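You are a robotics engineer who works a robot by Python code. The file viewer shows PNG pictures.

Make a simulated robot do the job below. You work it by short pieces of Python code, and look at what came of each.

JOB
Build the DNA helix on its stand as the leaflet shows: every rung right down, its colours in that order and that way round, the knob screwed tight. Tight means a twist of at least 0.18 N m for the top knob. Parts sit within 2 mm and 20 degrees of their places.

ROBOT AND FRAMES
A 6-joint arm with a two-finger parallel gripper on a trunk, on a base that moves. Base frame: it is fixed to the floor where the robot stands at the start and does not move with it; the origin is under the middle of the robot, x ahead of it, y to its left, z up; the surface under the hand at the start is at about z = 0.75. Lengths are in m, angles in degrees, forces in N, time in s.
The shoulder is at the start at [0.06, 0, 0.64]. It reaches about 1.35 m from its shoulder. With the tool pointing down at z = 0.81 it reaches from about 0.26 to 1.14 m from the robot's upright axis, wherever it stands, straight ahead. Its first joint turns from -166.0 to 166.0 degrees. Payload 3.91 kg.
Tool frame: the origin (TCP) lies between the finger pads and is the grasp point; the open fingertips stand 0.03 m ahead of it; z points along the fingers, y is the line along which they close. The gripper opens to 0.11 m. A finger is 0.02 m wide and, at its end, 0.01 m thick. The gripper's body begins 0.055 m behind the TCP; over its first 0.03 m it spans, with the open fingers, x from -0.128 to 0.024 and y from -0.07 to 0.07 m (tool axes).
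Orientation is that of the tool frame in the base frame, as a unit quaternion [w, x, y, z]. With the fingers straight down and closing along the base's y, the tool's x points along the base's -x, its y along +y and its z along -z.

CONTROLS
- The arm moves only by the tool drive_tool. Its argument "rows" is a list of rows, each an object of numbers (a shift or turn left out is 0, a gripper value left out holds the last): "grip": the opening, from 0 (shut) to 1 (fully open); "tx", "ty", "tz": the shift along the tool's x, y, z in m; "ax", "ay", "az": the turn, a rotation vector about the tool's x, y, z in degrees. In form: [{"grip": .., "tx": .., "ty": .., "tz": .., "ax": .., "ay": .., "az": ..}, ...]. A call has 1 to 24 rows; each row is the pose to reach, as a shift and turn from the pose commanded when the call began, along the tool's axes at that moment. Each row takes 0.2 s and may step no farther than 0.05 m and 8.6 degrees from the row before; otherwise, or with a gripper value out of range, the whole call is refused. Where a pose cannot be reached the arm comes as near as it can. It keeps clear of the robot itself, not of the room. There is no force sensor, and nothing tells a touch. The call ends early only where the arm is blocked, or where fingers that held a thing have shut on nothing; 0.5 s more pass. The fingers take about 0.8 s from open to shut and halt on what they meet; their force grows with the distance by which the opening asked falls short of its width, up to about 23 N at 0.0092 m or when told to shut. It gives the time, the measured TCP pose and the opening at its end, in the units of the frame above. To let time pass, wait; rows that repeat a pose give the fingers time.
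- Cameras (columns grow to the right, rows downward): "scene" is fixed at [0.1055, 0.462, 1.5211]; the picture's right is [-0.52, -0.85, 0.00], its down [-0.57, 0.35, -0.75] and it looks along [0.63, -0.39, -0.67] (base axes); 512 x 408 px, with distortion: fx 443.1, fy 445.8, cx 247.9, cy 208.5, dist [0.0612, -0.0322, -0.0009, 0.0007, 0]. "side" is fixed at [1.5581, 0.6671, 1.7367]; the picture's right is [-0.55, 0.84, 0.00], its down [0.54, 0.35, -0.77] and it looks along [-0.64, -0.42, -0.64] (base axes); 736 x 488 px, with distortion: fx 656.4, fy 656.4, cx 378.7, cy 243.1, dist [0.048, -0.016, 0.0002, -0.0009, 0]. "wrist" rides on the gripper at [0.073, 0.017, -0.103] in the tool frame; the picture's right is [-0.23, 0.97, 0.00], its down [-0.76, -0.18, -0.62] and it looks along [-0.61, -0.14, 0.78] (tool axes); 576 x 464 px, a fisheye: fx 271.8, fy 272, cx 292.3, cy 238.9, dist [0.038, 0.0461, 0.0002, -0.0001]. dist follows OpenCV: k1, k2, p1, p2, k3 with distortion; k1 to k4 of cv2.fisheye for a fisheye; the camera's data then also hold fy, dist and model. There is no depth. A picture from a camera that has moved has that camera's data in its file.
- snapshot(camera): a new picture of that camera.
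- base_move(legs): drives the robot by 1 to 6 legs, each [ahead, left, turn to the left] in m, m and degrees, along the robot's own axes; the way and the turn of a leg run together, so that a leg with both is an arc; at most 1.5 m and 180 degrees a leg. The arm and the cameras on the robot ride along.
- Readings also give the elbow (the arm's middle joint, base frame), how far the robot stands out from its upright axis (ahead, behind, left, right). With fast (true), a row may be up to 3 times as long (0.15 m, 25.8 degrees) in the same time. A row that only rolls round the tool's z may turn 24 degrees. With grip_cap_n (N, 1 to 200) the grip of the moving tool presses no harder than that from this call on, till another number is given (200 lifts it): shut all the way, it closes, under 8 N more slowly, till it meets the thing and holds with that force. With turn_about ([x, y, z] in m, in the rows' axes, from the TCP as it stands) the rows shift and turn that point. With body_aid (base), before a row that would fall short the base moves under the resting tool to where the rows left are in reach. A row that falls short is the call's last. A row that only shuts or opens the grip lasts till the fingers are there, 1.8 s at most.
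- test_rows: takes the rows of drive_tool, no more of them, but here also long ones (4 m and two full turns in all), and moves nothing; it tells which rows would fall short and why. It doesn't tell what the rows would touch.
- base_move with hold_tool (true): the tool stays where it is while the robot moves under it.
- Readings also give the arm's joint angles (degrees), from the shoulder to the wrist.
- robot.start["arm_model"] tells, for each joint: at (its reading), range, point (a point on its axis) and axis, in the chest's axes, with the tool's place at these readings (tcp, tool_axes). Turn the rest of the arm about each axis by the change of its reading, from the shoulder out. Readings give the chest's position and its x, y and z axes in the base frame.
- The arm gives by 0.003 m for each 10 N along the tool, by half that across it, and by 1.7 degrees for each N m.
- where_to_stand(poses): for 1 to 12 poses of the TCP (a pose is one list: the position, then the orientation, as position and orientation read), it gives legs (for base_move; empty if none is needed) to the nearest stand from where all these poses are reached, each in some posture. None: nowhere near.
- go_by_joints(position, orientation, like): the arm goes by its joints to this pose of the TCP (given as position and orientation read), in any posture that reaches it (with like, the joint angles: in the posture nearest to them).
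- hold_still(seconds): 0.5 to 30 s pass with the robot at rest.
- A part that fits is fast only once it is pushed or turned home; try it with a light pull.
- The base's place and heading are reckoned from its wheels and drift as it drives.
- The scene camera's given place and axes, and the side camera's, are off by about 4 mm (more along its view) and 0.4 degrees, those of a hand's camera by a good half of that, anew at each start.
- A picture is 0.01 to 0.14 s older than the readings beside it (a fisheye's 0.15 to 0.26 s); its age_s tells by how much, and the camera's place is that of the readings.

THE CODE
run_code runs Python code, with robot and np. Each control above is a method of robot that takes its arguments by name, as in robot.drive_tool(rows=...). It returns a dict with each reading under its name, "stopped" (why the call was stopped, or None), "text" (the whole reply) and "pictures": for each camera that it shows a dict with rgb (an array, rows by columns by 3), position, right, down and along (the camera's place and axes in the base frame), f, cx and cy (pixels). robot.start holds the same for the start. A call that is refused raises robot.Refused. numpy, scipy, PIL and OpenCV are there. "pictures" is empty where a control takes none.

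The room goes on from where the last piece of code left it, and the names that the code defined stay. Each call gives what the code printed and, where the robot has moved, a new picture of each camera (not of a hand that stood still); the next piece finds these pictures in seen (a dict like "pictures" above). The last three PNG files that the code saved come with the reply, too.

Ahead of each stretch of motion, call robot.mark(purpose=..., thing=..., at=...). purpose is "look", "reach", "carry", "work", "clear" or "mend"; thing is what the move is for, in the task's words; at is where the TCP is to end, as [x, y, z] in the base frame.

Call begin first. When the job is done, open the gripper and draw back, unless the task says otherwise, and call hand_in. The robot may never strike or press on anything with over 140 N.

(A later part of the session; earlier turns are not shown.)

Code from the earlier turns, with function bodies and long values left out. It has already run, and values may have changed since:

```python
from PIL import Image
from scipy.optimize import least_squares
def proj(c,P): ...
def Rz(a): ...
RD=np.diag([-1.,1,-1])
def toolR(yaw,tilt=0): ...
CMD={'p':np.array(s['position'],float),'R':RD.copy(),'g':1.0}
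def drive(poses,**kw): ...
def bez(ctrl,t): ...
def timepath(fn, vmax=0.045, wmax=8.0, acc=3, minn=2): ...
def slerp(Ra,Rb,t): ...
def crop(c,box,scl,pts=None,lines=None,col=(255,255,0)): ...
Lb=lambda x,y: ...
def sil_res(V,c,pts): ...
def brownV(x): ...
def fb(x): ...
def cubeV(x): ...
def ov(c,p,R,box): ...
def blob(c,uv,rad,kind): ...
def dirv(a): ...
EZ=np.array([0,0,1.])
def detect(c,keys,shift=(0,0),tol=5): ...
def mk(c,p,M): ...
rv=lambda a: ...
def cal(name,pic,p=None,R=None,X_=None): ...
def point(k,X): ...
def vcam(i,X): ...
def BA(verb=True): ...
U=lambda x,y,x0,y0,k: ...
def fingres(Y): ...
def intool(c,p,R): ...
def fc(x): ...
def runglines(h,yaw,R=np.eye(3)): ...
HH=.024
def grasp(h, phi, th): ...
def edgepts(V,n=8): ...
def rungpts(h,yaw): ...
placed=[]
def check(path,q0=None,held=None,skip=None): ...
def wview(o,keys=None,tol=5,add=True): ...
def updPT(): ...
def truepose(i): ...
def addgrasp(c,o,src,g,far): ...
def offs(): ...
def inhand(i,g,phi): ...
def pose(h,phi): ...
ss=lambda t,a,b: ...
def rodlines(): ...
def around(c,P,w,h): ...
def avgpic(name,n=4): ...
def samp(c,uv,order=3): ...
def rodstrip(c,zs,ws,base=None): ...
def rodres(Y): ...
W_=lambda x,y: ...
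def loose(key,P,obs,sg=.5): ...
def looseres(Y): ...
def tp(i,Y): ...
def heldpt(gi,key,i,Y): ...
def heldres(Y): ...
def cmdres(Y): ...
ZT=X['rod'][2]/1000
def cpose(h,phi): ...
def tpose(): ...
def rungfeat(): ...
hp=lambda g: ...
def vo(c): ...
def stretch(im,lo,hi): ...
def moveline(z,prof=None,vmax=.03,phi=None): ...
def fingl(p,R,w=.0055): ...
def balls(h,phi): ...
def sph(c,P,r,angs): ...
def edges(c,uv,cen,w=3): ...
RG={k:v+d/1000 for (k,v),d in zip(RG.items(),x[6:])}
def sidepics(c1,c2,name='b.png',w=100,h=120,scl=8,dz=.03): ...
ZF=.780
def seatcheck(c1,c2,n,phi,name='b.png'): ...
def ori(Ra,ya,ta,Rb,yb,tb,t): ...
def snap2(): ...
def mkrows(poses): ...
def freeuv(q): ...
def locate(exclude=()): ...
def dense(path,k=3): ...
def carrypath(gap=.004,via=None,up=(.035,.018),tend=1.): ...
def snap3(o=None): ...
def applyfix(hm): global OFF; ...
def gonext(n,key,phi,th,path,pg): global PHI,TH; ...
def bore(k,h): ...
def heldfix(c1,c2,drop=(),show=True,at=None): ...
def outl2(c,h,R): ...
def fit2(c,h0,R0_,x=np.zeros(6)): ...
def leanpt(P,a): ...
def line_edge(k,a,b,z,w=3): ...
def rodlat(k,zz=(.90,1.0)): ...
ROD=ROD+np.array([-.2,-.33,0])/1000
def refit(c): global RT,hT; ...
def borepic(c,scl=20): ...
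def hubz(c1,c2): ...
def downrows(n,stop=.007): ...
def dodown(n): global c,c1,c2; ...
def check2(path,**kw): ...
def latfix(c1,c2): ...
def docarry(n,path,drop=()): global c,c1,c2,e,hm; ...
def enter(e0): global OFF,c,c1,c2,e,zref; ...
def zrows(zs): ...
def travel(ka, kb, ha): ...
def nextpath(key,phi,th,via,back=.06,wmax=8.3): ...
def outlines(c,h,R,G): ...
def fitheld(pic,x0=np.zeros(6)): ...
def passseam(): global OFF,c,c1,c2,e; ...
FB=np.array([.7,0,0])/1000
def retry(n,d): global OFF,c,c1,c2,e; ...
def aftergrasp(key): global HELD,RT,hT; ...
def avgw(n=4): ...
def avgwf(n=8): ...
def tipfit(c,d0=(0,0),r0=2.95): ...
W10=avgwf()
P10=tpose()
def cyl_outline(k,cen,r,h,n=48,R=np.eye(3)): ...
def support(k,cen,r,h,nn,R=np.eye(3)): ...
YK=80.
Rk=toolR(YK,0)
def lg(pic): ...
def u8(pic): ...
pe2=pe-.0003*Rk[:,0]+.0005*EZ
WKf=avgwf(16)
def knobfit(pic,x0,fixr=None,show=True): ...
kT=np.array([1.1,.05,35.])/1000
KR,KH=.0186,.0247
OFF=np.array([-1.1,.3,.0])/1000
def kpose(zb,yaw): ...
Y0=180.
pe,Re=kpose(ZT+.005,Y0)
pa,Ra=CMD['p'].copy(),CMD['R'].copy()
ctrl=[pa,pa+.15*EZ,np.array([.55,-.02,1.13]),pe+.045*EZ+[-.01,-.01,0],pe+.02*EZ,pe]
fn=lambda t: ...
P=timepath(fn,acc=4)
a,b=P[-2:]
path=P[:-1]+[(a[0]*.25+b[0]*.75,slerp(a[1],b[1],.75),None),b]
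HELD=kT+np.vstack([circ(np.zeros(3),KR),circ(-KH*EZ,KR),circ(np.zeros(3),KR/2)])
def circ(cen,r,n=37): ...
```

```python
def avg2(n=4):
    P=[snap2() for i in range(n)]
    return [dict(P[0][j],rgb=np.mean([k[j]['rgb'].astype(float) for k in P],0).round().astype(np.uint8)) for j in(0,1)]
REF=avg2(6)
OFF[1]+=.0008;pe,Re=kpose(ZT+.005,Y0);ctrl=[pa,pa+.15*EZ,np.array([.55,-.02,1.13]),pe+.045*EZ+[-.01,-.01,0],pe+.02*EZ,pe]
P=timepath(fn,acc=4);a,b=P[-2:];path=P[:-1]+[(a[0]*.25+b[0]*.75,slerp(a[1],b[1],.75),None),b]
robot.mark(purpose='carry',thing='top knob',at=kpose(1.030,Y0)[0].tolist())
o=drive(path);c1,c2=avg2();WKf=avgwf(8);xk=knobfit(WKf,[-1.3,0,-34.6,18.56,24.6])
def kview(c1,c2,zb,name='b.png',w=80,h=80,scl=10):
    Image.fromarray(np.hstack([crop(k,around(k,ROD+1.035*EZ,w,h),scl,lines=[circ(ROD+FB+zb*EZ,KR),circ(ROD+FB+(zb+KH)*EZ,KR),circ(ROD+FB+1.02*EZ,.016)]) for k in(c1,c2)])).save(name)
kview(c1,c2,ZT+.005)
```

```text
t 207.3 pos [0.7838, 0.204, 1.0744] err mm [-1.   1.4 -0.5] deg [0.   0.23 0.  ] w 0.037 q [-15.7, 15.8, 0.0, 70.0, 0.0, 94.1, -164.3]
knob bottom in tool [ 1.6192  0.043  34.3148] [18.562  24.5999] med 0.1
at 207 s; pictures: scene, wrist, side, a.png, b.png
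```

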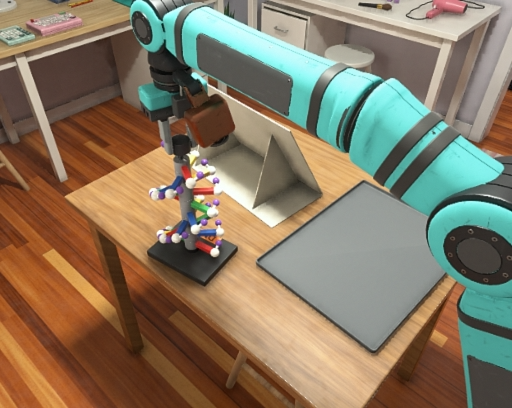

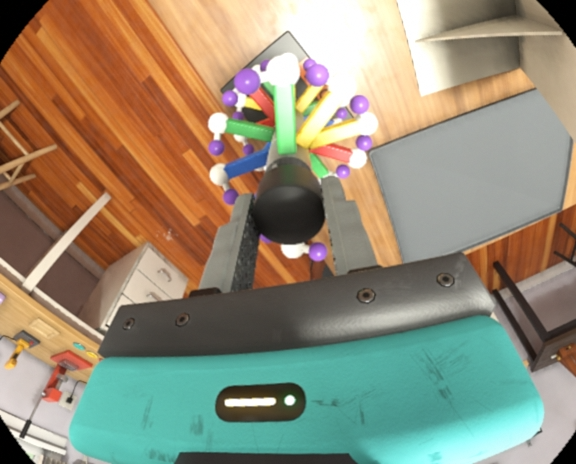

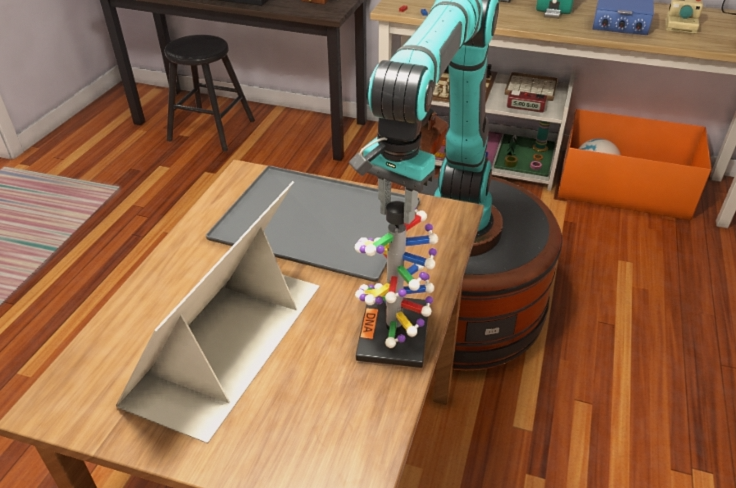

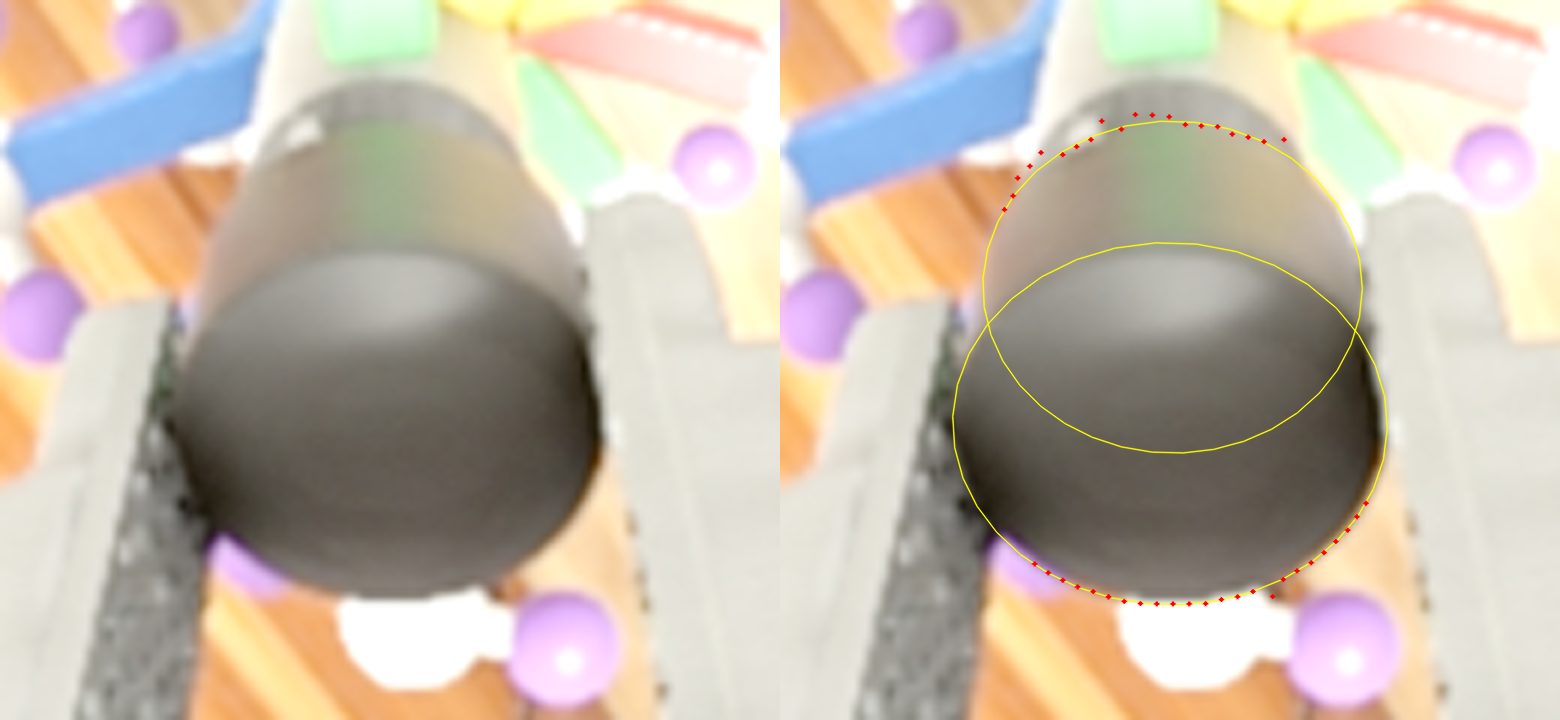

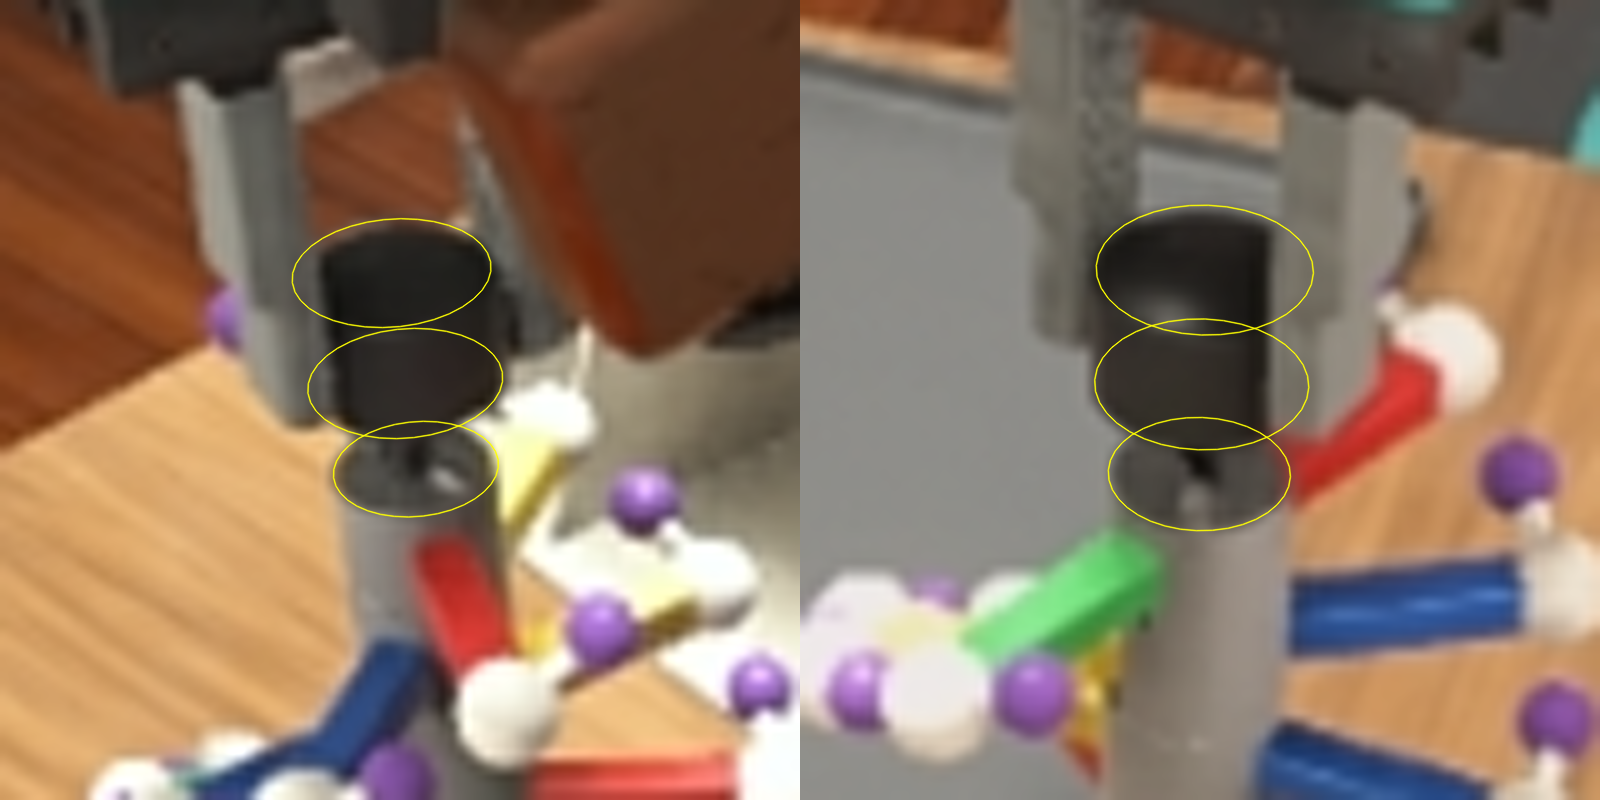

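```python
F_=rungfeat();PH=np.array([ph for h,ph in placed],float);DXY=np.zeros((10,2))
def ballpos(i,s,PH=None,D=None):
    PH=globals()['PH'] if PH is None else PH;D=DXY if D is None else D
    return ROD+(ZF+(i+1)*HH)*EZ+np.r_[D[i],0]/1000+Rz(PH[i])@F_['p%d'%s]
def purple(I): return (np.minimum(I[...,0]*1.3,I[...,2])-I[...,1])/(I.max(-1)+25)
def ballobs(k,tol=4):
    ob={}
    for i in range(10):
        for s in(0,1):
            P=ballpos(i,s);u0=proj(k,P)[0];u=u0.copy();ring=proj(k,sph(k,P,RG['rp'],np.arange(0,360,12)))-u0;ok=False
            if not(15<u0[0]<560 and 15<u0[1]<450):continue
            sub=dict(rgb=k['rgb'][max(0,int(u0[1])-30):int(u0[1])+30,max(0,int(u0[0])-30):int(u0[0])+30]);o_=np.array([max(0,int(u0[0])-30),max(0,int(u0[1])-30)])
            for w in(tol,2,1.5):
                ee,nn=edges(sub,u+ring-o_,u-o_,w);m=(purple(samp(sub,ee-1.5*nn))>.2)&(purple(samp(sub,ee+2*nn))<.1)
                ok=m.sum()>=17
                if not ok:break
                r=least_squares(lambda x:((x[:2]+ring-o_-ee)*nn).sum(1)[m]+x[2],np.r_[u,0],loss='soft_l1',f_scale=.2);u=r.x[:2]
            if ok and abs(r.x[2])<.6 and np.median(abs(r.fun))<.25:ob[i,s]=u
    return ob
pics=[(W10,*P10),(WKf,CMD['p']+OFF,CMD['R'])]
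OB=[ballobs(cal('wrist',*a)) for a in pics];print([list(o) for o in OB])
tipuv=np.array([222+455/10-.5,95+548/10-.5])
def res(x):
    ph=PH+x[:10];D=x[10:30].reshape(10,2);L=[x[:10]/1.5,x[10:30]/.3]
    for j,(a,ob) in enumerate(zip(pics,OB)):
        d=x[30+6*j:36+6*j];k=cal('wrist',a[0],a[1]+d[:3]/1000,rv(d[3:])@a[2])
        L+=[(proj(k,np.array([ballpos(i,s,ph,D) for i,s in ob]))-np.array(list(ob.values()))).ravel()/.2,d/[2,2,1,.25,.25,.4]]
        if j==0:L.append((proj(k,ROD+ZT*EZ)[0]-tipuv)/.4)
    return np.concatenate(L)
r=least_squares(res,np.zeros(42),loss='soft_l1');x=r.x;C=np.linalg.inv(r.jac.T@r.jac)
print('yaw',x[:10].round(2),'\nD',x[10:30].round(2),'\nposes',x[30:].reshape(2,6).round(2),'sd',np.sqrt(np.diag(C))[36:].round(2),r.fun.std())
d=x[36:];pt,Rt=CMD['p']+OFF+d[:3]/1000,rv(d[3:])@CMD['R']
for kt in([1.35,.05,34.6],[.7,0,36.]):print('knob - rod',((pt+Rt@np.array(kt)/1000-ROD-ZT*EZ)*1000).round(2))
PHn,Dn=PH+x[:10],x[10:30].reshape(10,2)
k=cal('wrist',u8(WKf),pt,Rt);Image.fromarray(crop(k,(195,40,395,275),5,pts=[proj(k,ballpos(i,s,PHn,Dn))[0] for i,s in OB[1]],lines=[circ(ROD+1.02*EZ,RG['rh'])])).save('a.png')
```

```text
[[(1, 0), (2, 0), (5, 0), (5, 1), (6, 0), (6, 1), (7, 0), (7, 1), (8, 0), (9, 1)], [(2, 0), (3, 1), (5, 0), (5, 1), (6, 0), (6, 1), (7, 0), (7, 1), (8, 1), (9, 0), (9, 1)]]
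yaw [ 0.    0.23 -1.17 -2.32  0.    0.01  0.12  0.05 -0.08 -0.08] 
D [ 0.   -0.    0.01  0.08  0.04 -0.01 -0.1   0.    0.    0.   -0.08 -0.1   0.12 -0.14  0.21 -0.14 -0.36  0.42 -0.44  0.22] 
poses [[-0.44  0.54  2.07  0.01 -0.1   0.05]
 [-0.29 -0.69 -0.85 -0.03  0.04  0.08]] sd [0.28 0.29 0.23 0.11 0.12 0.26] 0.5502822242297255
knob - rod [-0.07 -0.71  4.55]
knob - rod [-0.72 -0.66  3.15]
at 207 s; pictures: a.png
```

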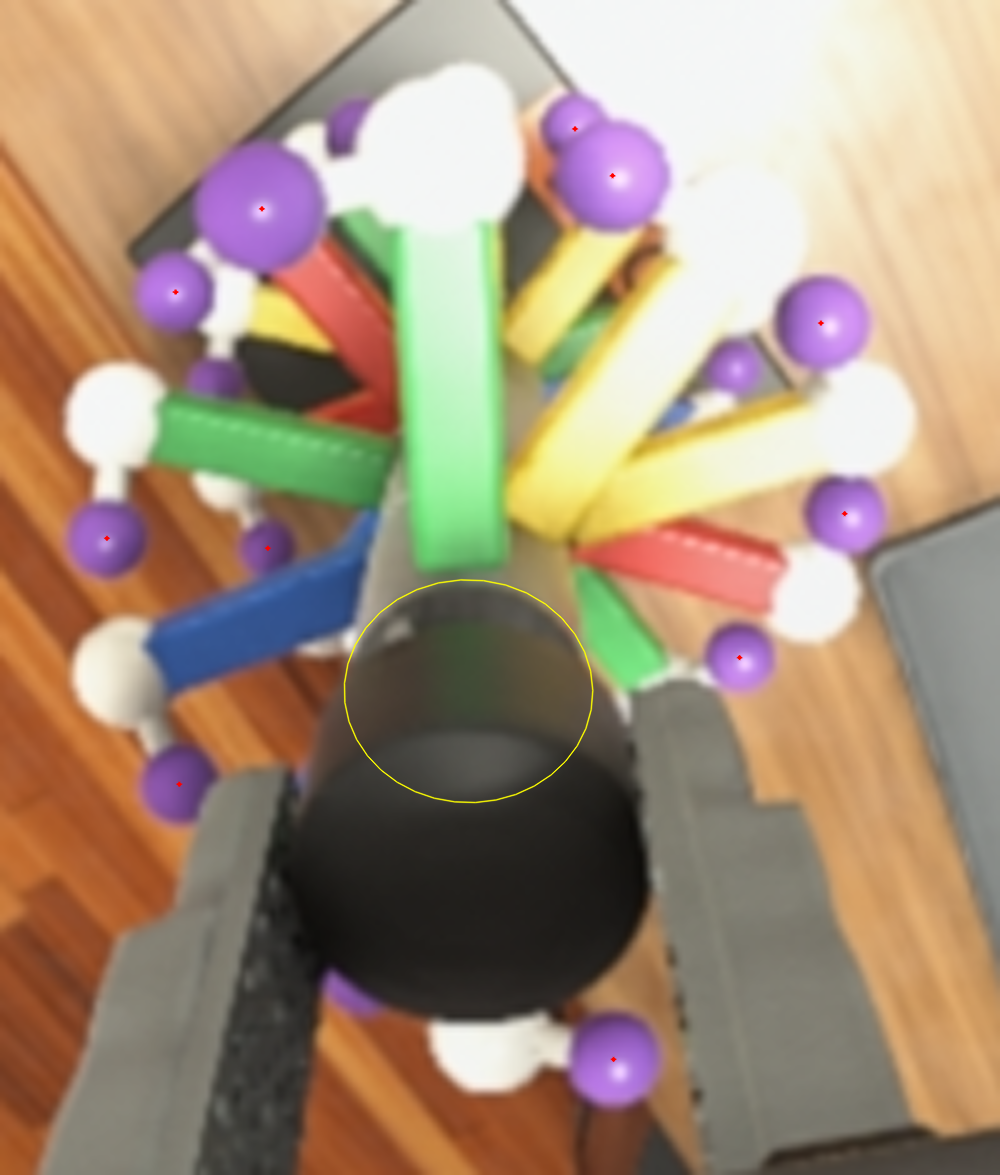

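```python
PH,DXY=PHn,Dn
def handfit(pic,yawfree=False):
    p,R=CMD['p']+OFF,CMD['R'];d=np.zeros(6)
    for tol in(5,2.5):
        ob=ballobs(cal('wrist',pic,p+d[:3]/1000,rv(d[3:])@R),tol);P=np.array([ballpos(i,s) for i,s in ob]);uv=np.array(list(ob.values()))
        r=least_squares(lambda d:np.r_[(proj(cal('wrist',pic,p+d[:3]/1000,rv(d[3:])@R),P)-uv).ravel()/.2,d/[2,2,3,.3,.3,3]],d,loss='soft_l1');d=r.x
    pt,Rt=p+d[:3]/1000,rv(d[3:])@R
    print(len(ob),'balls; hand rel. helix - cmd',d.round(2),'rms',(r.fun[:-6].std()*.2).round(2),'| tool axis at knob - rod',((pt+Rt@[0,0,kT[2]]-ROD)*1000).round(2),'| knob - rod',((pt+Rt@kT-ROD)*1000).round(2));return pt,Rt
kT=np.array([1.1,.05,35.])/1000
OFF=OFF+np.array([-.3,-.75,-.85])/1000
o=drive([(*kpose(z,Y0),None) for z in(1.038,1.0355,1.033,1.0315)])
o=robot.hold_still(seconds=.5)
c1,c2=avg2();WKf=avgwf(6);xk=knobfit(WKf,[-1.3,0,-34.6,18.56,24.6]);pt,Rt=handfit(WKf);kview(c1,c2,1.0315)
```

```text
t 208.5 pos [0.7861, 0.2029, 1.0682] err mm [ 1.  -0.5  0.9] deg [0.   0.23 0.  ] w 0.037 q [-15.7, 15.8, 0.0, 70.8, 0.0, 93.3, -164.2]
knob bottom in tool [ 2.4676  0.2476 33.292 ] [18.5611 24.6022] med 0.18
12 balls; hand rel. helix - cmd [ 0.67 -0.61  0.1  -0.07  0.07  0.03] rms 0.35 | tool axis at knob - rod [  -0.47   -0.61 1031.6 ] | knob - rod [   0.63   -0.66 1031.6 ]
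at 209 s; pictures: scene, wrist, side, a.png, b.png
```

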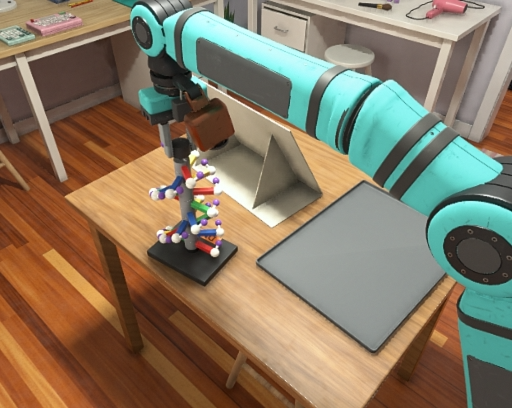

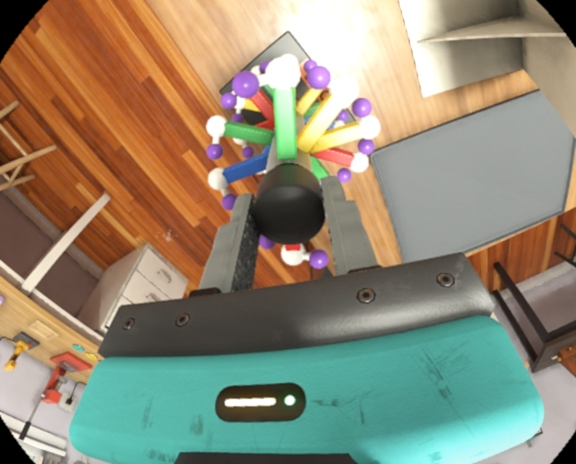

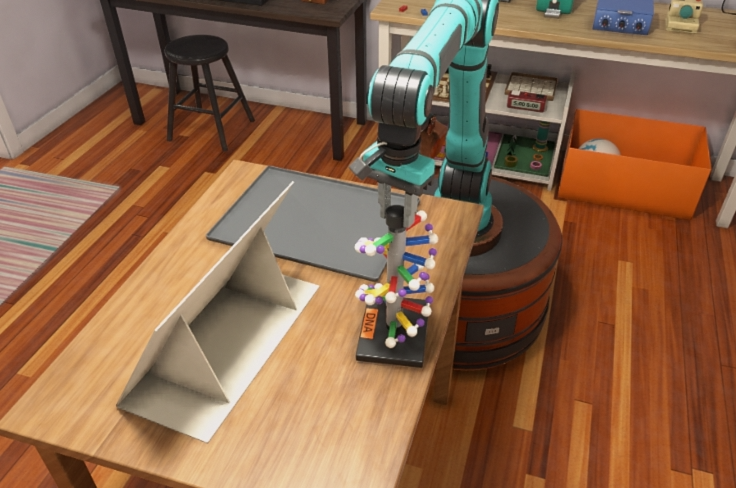

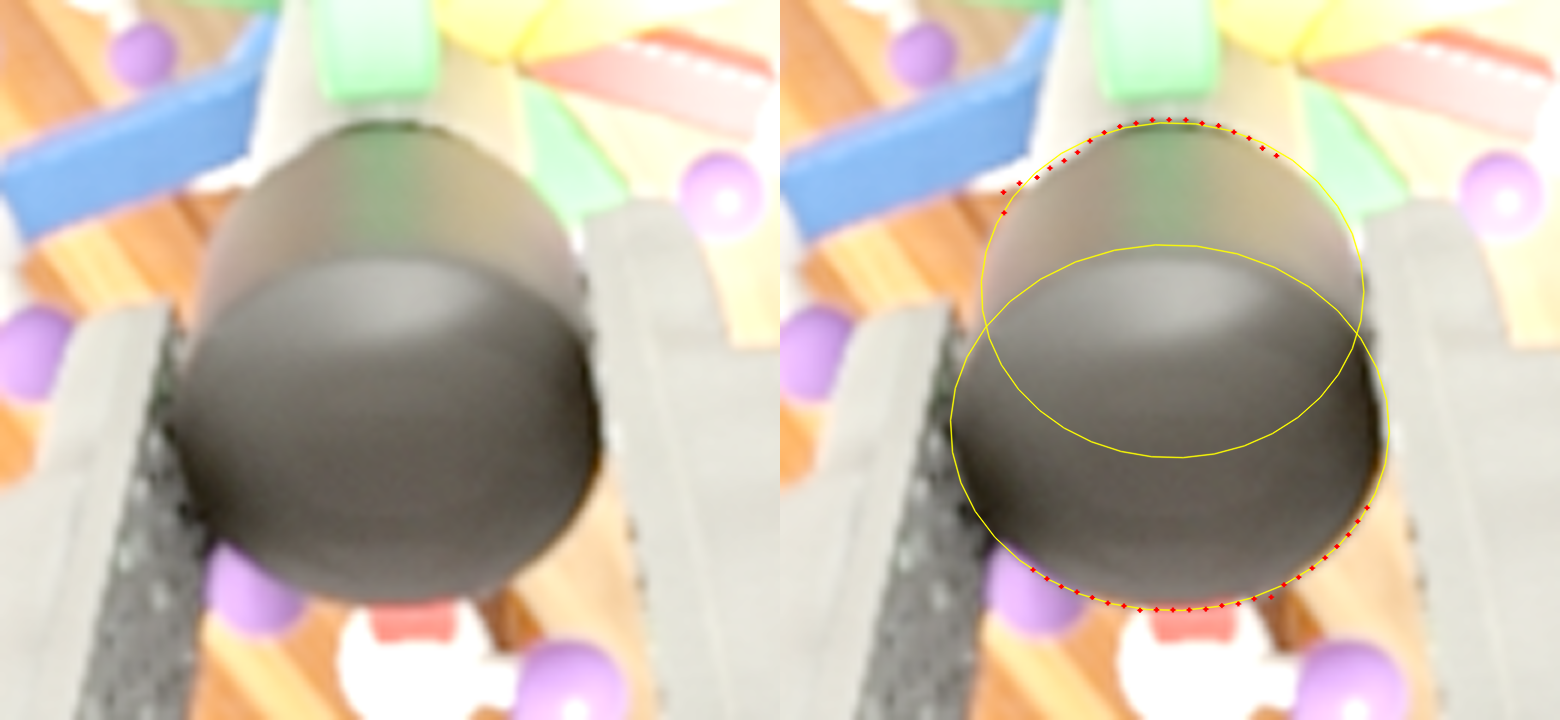

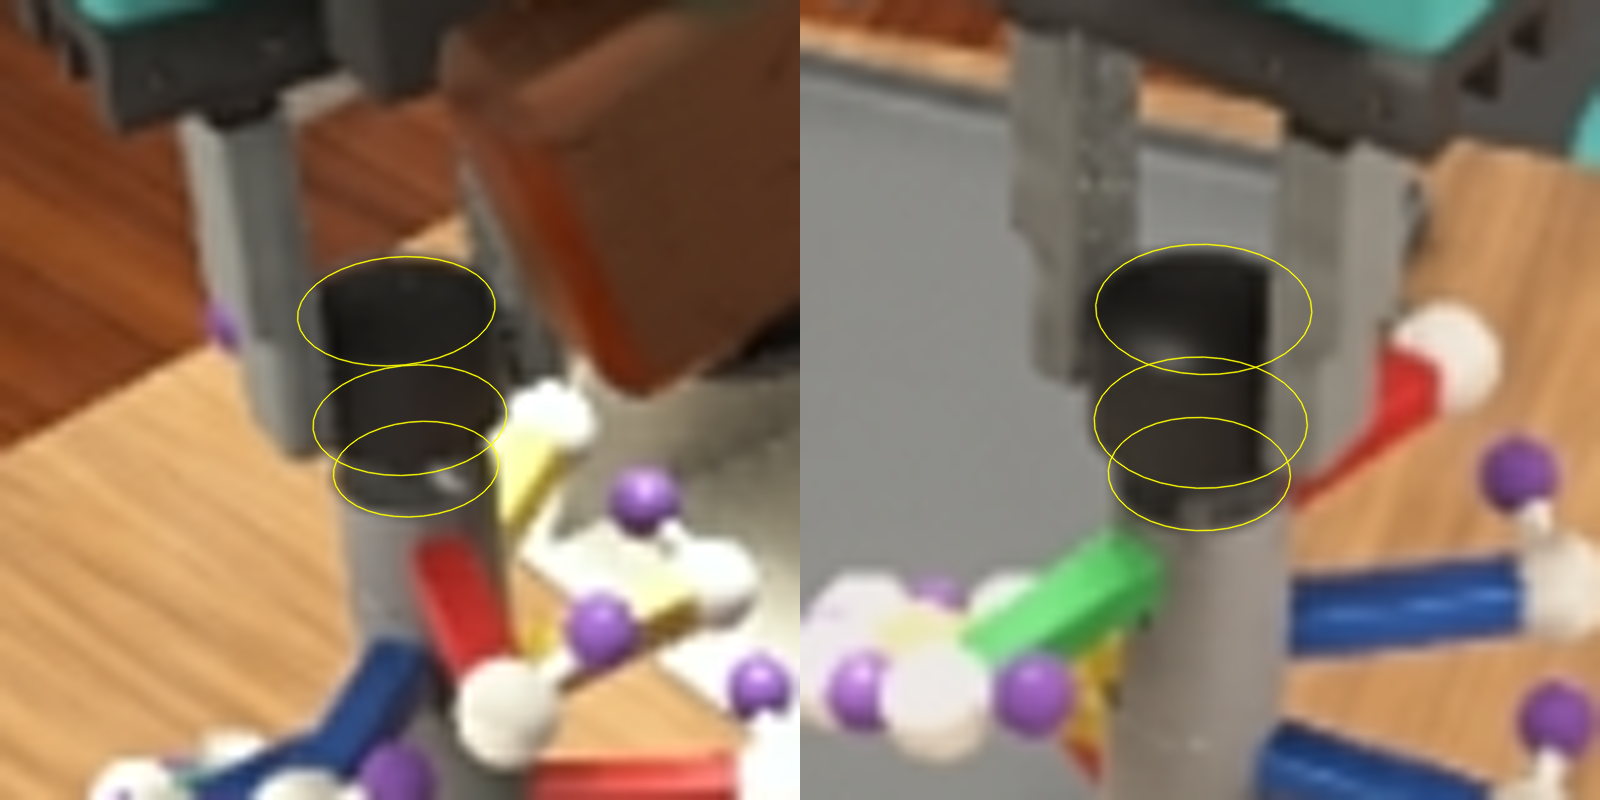

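```python
kw0=cal('wrist',WKf,np.zeros(3),RD);uK,nK,_=cyl_outline(kw0,np.array([-1.345,.056,-34.62])/1000,.01856,.0246,n=120)
mK=(nK[:,1]>.75);mT=(nK[:,1]<-.8)
def slip(pic):
    out=[]
    for m in(mK,mT):
        ee,nn=edges(pic,uK[m],uK[m]-nK[m],4);out.append(np.median(((ee-uK[m])*nn).sum(1)/nn[:,1]))
    print('knob edge shifts, px down (top face far edge, bottom near edge)',np.round(out,2));return out
slip(WKf)
print('px per mm up',[(support(kw0,np.array([-1.345,.056,-33.62])/1000,.01856,.0246,np.array([[0,s]]))-support(kw0,np.array([-1.345,.056,-34.62])/1000,.01856,.0246,np.array([[0,s]])))*s for s in(1,-1)])
print('px per mm tool x',[(support(kw0,np.array([-2.345,.056,-34.62])/1000,.01856,.0246,np.array([[0,s]]))-support(kw0,np.array([-1.345,.056,-34.62])/1000,.01856,.0246,np.array([[0,s]])))*s for s in(1,-1)])
OFF=OFF+np.array([.35,-.65,0])/1000
o=drive([(*kpose(z,Y0),None) for z in(1.0305,1.029,1.028)])
c1,c2=avg2();WKf=avgwf(6);slip(WKf);pt,Rt=handfit(WKf);kview(c1,c2,1.028)
```

```text
knob edge shifts, px down (top face far edge, bottom near edge) [ 0.09 -0.97]
px per mm up [array([1.1625]), array([0.7074])]
px per mm tool x [array([-1.3558]), array([-1.621])]
t 209.9 pos [0.7852, 0.2045, 1.0651] err mm [0.5 0.5 1.2] deg [0.   0.34 0.  ] w 0.037 q [-15.7, 15.8, 0.0, 71.1, 0.0, 93.2, -164.2]
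knob edge shifts, px down (top face far edge, bottom near edge) [ 0.07 -0.38]
12 balls; hand rel. helix - cmd [ 0.29  0.05  1.07 -0.07  0.13  0.03] rms 0.33 | tool axis at knob - rod [  -0.89    0.06 1029.07] | knob - rod [   0.21    0.01 1029.07]
at 210 s; pictures: scene, wrist, side, b.png
```

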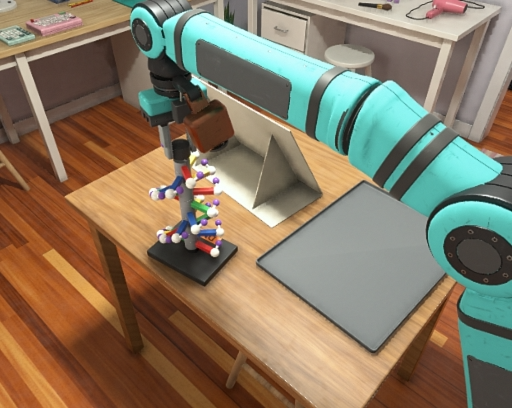

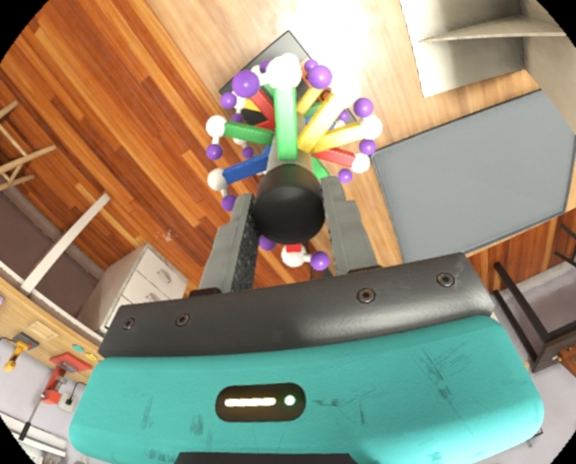

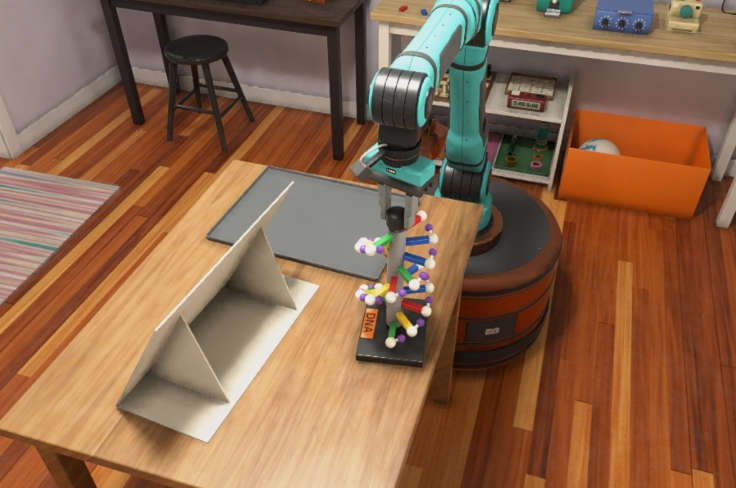

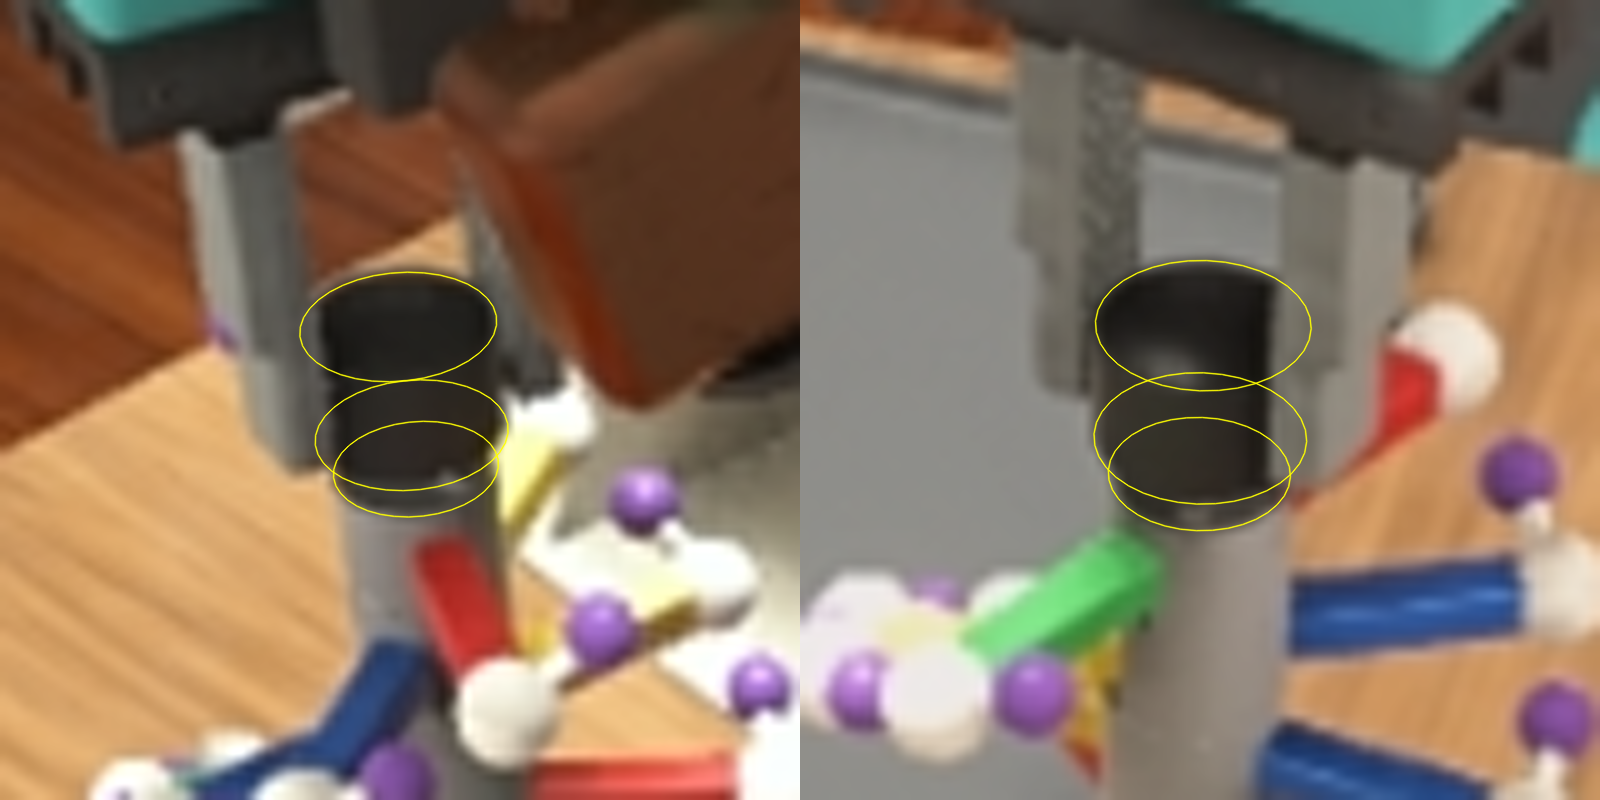

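```python
KS=dict(yaw=Y0,z=1.028);HIST=[(0,1029.07)];TURN=0.
def fixballs(k):
    ob={}
    for i in range(10):
        for s in(0,1):
            P=ballpos(i,s)+FB;rad=.007/np.linalg.norm(P-k['position'])*k['f'];u0=proj(k,P)[0];b=blob(k,u0,rad,'p')
            if b is not None and np.linalg.norm(b[0]-u0)<4 and .86<b[1]/rad<1.15:ob[i,s]=b[0]
    return ob
RB=[fixballs(k) for k in REF]
def standmove(c1,c2):
    for j,k in enumerate((c1,c2)):
        ob=fixballs(k);print('cam',j,'ball shifts px',{f'{i+1}{"ab"[s]}':tuple(float(v) for v in(ob[i,s]-RB[j][i,s]).round(1)) for i,s in ob if(i,s) in RB[j]})
def steps(total,mx,acc=2):
    n=1
    while True:
        w=np.array([min(1,(i+1)/acc,(n-i)/acc) for i in range(n)])
        if w.sum()*mx>=abs(total):return np.cumsum(w)/w.sum()
        n+=1
MODE={}
def screw(dyaw,z1,mx=22,**kw):
    global TURN
    for m in([mx] if MODE.get('slow') is None else [])+[8.4]:
        path=[(*kpose(KS['z']+(z1-KS['z'])*s,KS['yaw']-dyaw*s),None) for s in steps(dyaw,m)]
        try:o=drive(path,**kw);break
        except robot.Refused as ex:print('refused',ex);MODE['slow']=True
    KS['yaw']-=dyaw;KS['z']=z1;TURN+=dyaw;return o
def status():
    global c1,c2,WKf,pt,Rt
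    c1,c2=avg2(3);WKf=avgwf(4);s=slip(WKf);pt,Rt=handfit(WKf);standmove(c1,c2);z=(pt+Rt@kT)[2];HIST.append((TURN,round(z*1000,2),round(s[0],2)));kview(c1,c2,z);print(KS,HIST)
robot.mark(purpose='work',thing='top knob',at=kpose(1.023,0)[0].tolist())
o=screw(140,1.0262);status()
```

```text
t 212.1 pos [0.787, 0.205, 1.0627] err mm [0.3 0.3 0.7] deg [-0.15  0.07 -0.01] w 0.037 q [-15.7, 15.9, 0.0, 71.2, -0.1, 92.7, -24.3]
knob edge shifts, px down (top face far edge, bottom near edge) [-0.02  0.13]
8 balls; hand rel. helix - cmd [ 0.17 -0.55  0.19  0.16  0.1   1.21] rms 0.13 | tool axis at knob - rod [   0.98    0.22 1026.39] | knob - rod [   0.12   -0.47 1026.39]
cam 0 ball shifts px {'1b': (-0.0, 0.0), '3a': (-0.1, 0.2), '4a': (-0.0, 0.1), '5a': (-0.0, -0.0), '6b': (0.0, -0.0), '7b': (-0.0, 0.0), '8a': (-0.2, -0.0), '8b': (0.0, -0.0), '10a': (-1.1, 0.1), '10b': (-0.1, -0.1)}
cam 1 ball shifts px {'3a': (0.1, 0.1), '4a': (0.0, 0.0), '5b': (-0.0, 0.0), '6a': (-0.1, 0.1), '7a': (0.1, 0.0), '9b': (0.0, -0.0), '10a': (0.1, -0.0)}
{'yaw': 40.0, 'z': 1.0262} [(0, 1029.07), (140.0, np.float64(1026.39), np.float64(-0.02))]
at 212 s; pictures: scene, wrist, side, b.png
```

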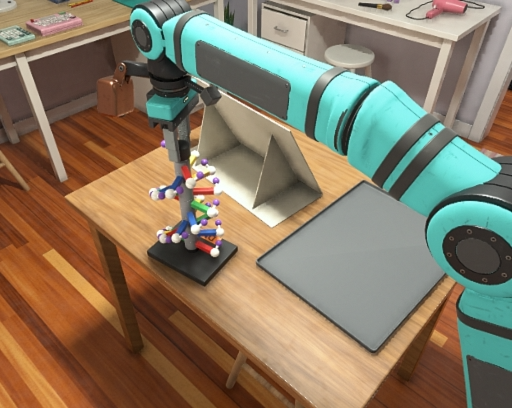

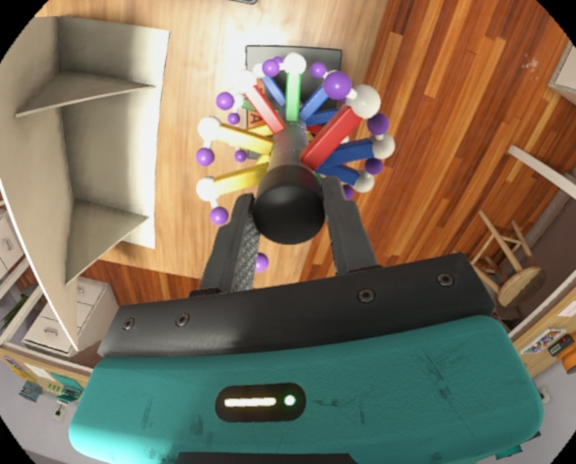

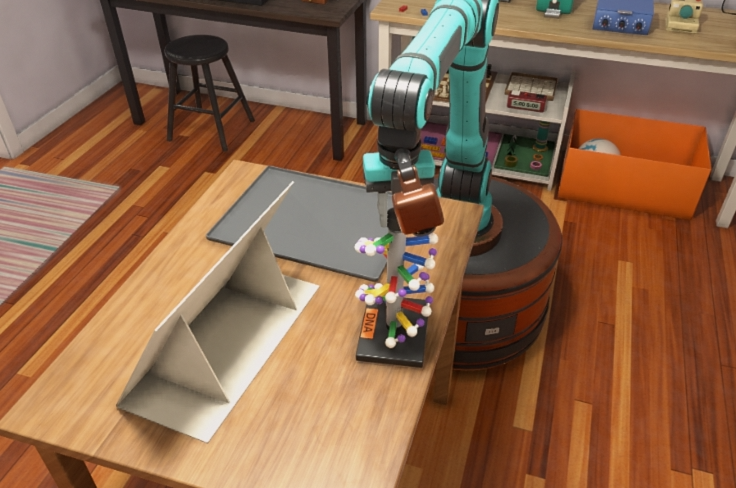

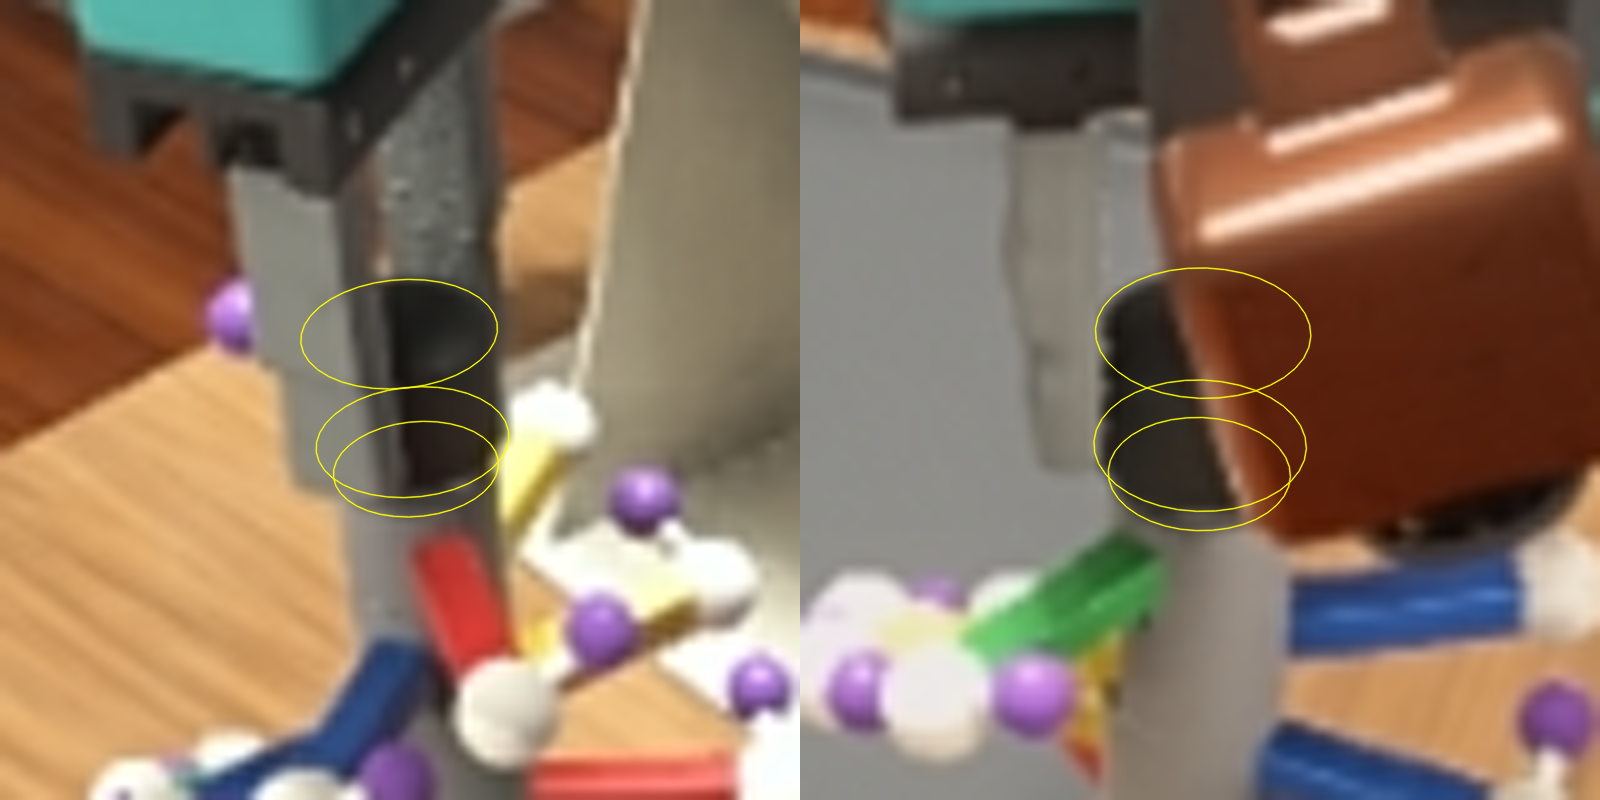

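```python
o=screw(75,1.0238);o=robot.hold_still(seconds=.5);status()
```

```text
t 213.5 pos [0.7861, 0.2026, 1.0601] err mm [-0.6 -0.7  0.5] deg [-0.07  0.14 -0.02] w 0.037 q [-15.6, 15.8, 0.0, 71.5, 0.0, 92.6, 50.6]
knob edge shifts, px down (top face far edge, bottom near edge) [-0.28  0.13]
10 balls; hand rel. helix - cmd [-0.42  0.11  0.93  0.11 -0.    0.11] rms 0.24 | tool axis at knob - rod [   0.45   -0.49 1024.73] | knob - rod [  -0.42    0.18 1024.73]
cam 0 ball shifts px {'1b': (0.0, 0.0), '3a': (-0.1, 0.1), '4a': (-0.2, 0.1), '5a': (-0.0, 0.0), '6b': (-0.0, 0.0), '7b': (-0.0, -0.0), '8a': (-0.2, -0.0), '8b': (0.0, -0.0), '10b': (-0.1, -0.1)}
cam 1 ball shifts px {'3a': (0.1, 0.1), '4a': (0.0, 0.0), '5b': (-0.0, 0.0), '6a': (-0.1, 0.0), '7a': (0.0, 0.0), '10a': (-0.0, -0.1), '10b': (1.0, -0.2)}
{'yaw': -35.0, 'z': 1.0238} [(0, 1029.07), (140.0, np.float64(1026.39), np.float64(-0.02)), (215.0, np.float64(1024.73), np.float64(-0.28))]
at 214 s; pictures: scene, wrist, side, b.png
```

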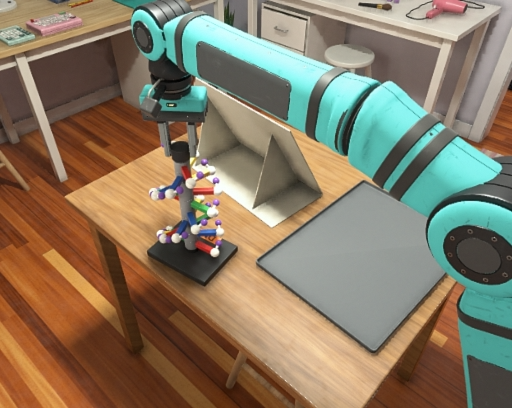

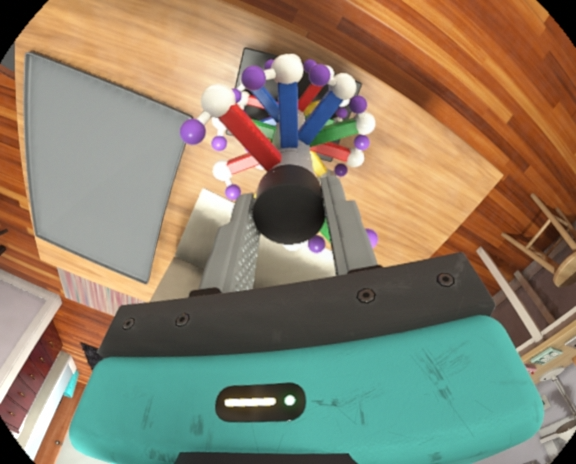

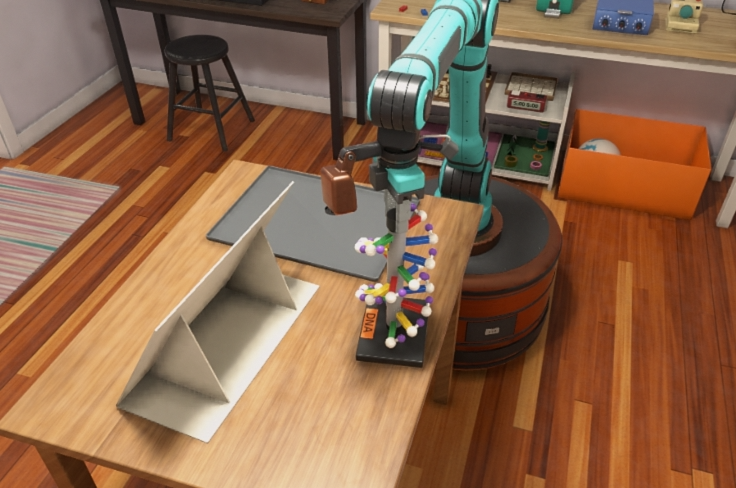

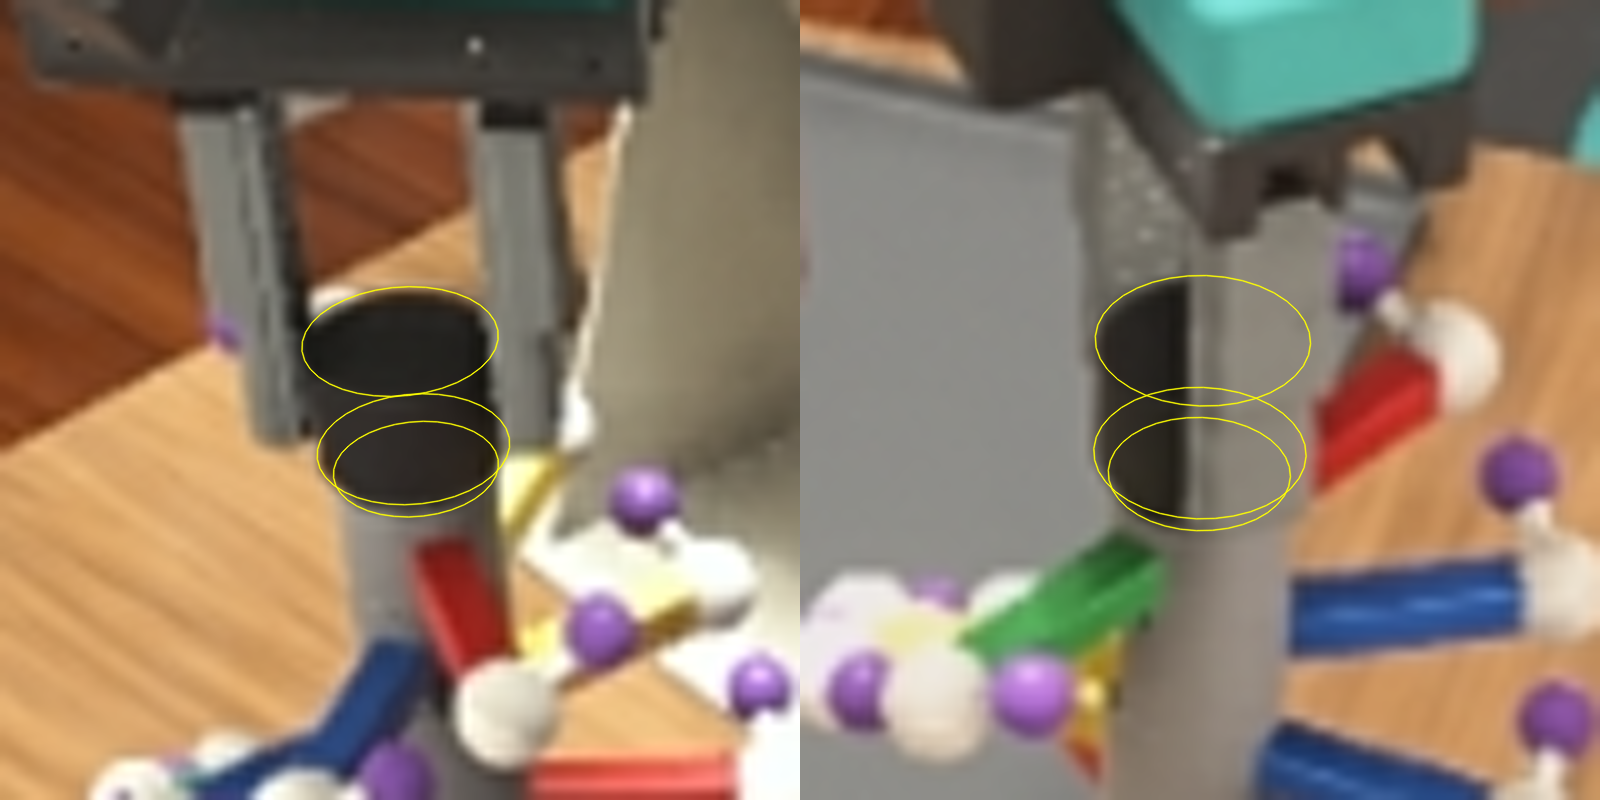

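```python
o=screw(58,1.0224);o=robot.hold_still(seconds=.5);status()
```

```text
t 215.3 pos [0.7866, 0.2029, 1.0607] err mm [0.9 0.  2.5] deg [-0.07  0.25 -0.08] w 0.037 q [-15.6, 15.7, 0.0, 71.7, 0.0, 92.5, 108.7]
knob edge shifts, px down (top face far edge, bottom near edge) [-0.19  0.12]
10 balls; hand rel. helix - cmd [-0.26  0.05  2.08  0.03  0.01 -0.02] rms 0.18 | tool axis at knob - rod [  -0.37   -1.02 1024.48] | knob - rod [  -0.27    0.07 1024.48]
cam 0 ball shifts px {'1b': (0.1, -0.0), '3a': (-0.1, 0.1), '4a': (-0.1, 0.0), '5a': (-0.1, -0.0), '6b': (0.4, -0.2), '8a': (-0.2, -0.1), '8b': (-0.0, -0.1), '10a': (-0.0, -0.1), '10b': (-0.1, -0.1)}
cam 1 ball shifts px {'3a': (0.1, 0.1), '4a': (-0.0, 0.0), '5b': (-0.1, 0.1), '6a': (-0.1, 0.1), '7a': (-0.0, 0.0), '9b': (0.0, -0.0), '10a': (0.0, -0.0), '10b': (1.0, -0.3)}
{'yaw': -93.0, 'z': 1.0224} [(0, 1029.07), (140.0, np.float64(1026.39), np.float64(-0.02)), (215.0, np.float64(1024.73), np.float64(-0.28)), (273.0, np.float64(1024.48), np.float64(-0.19))]
at 216 s; pictures: scene, wrist, side, b.png
```

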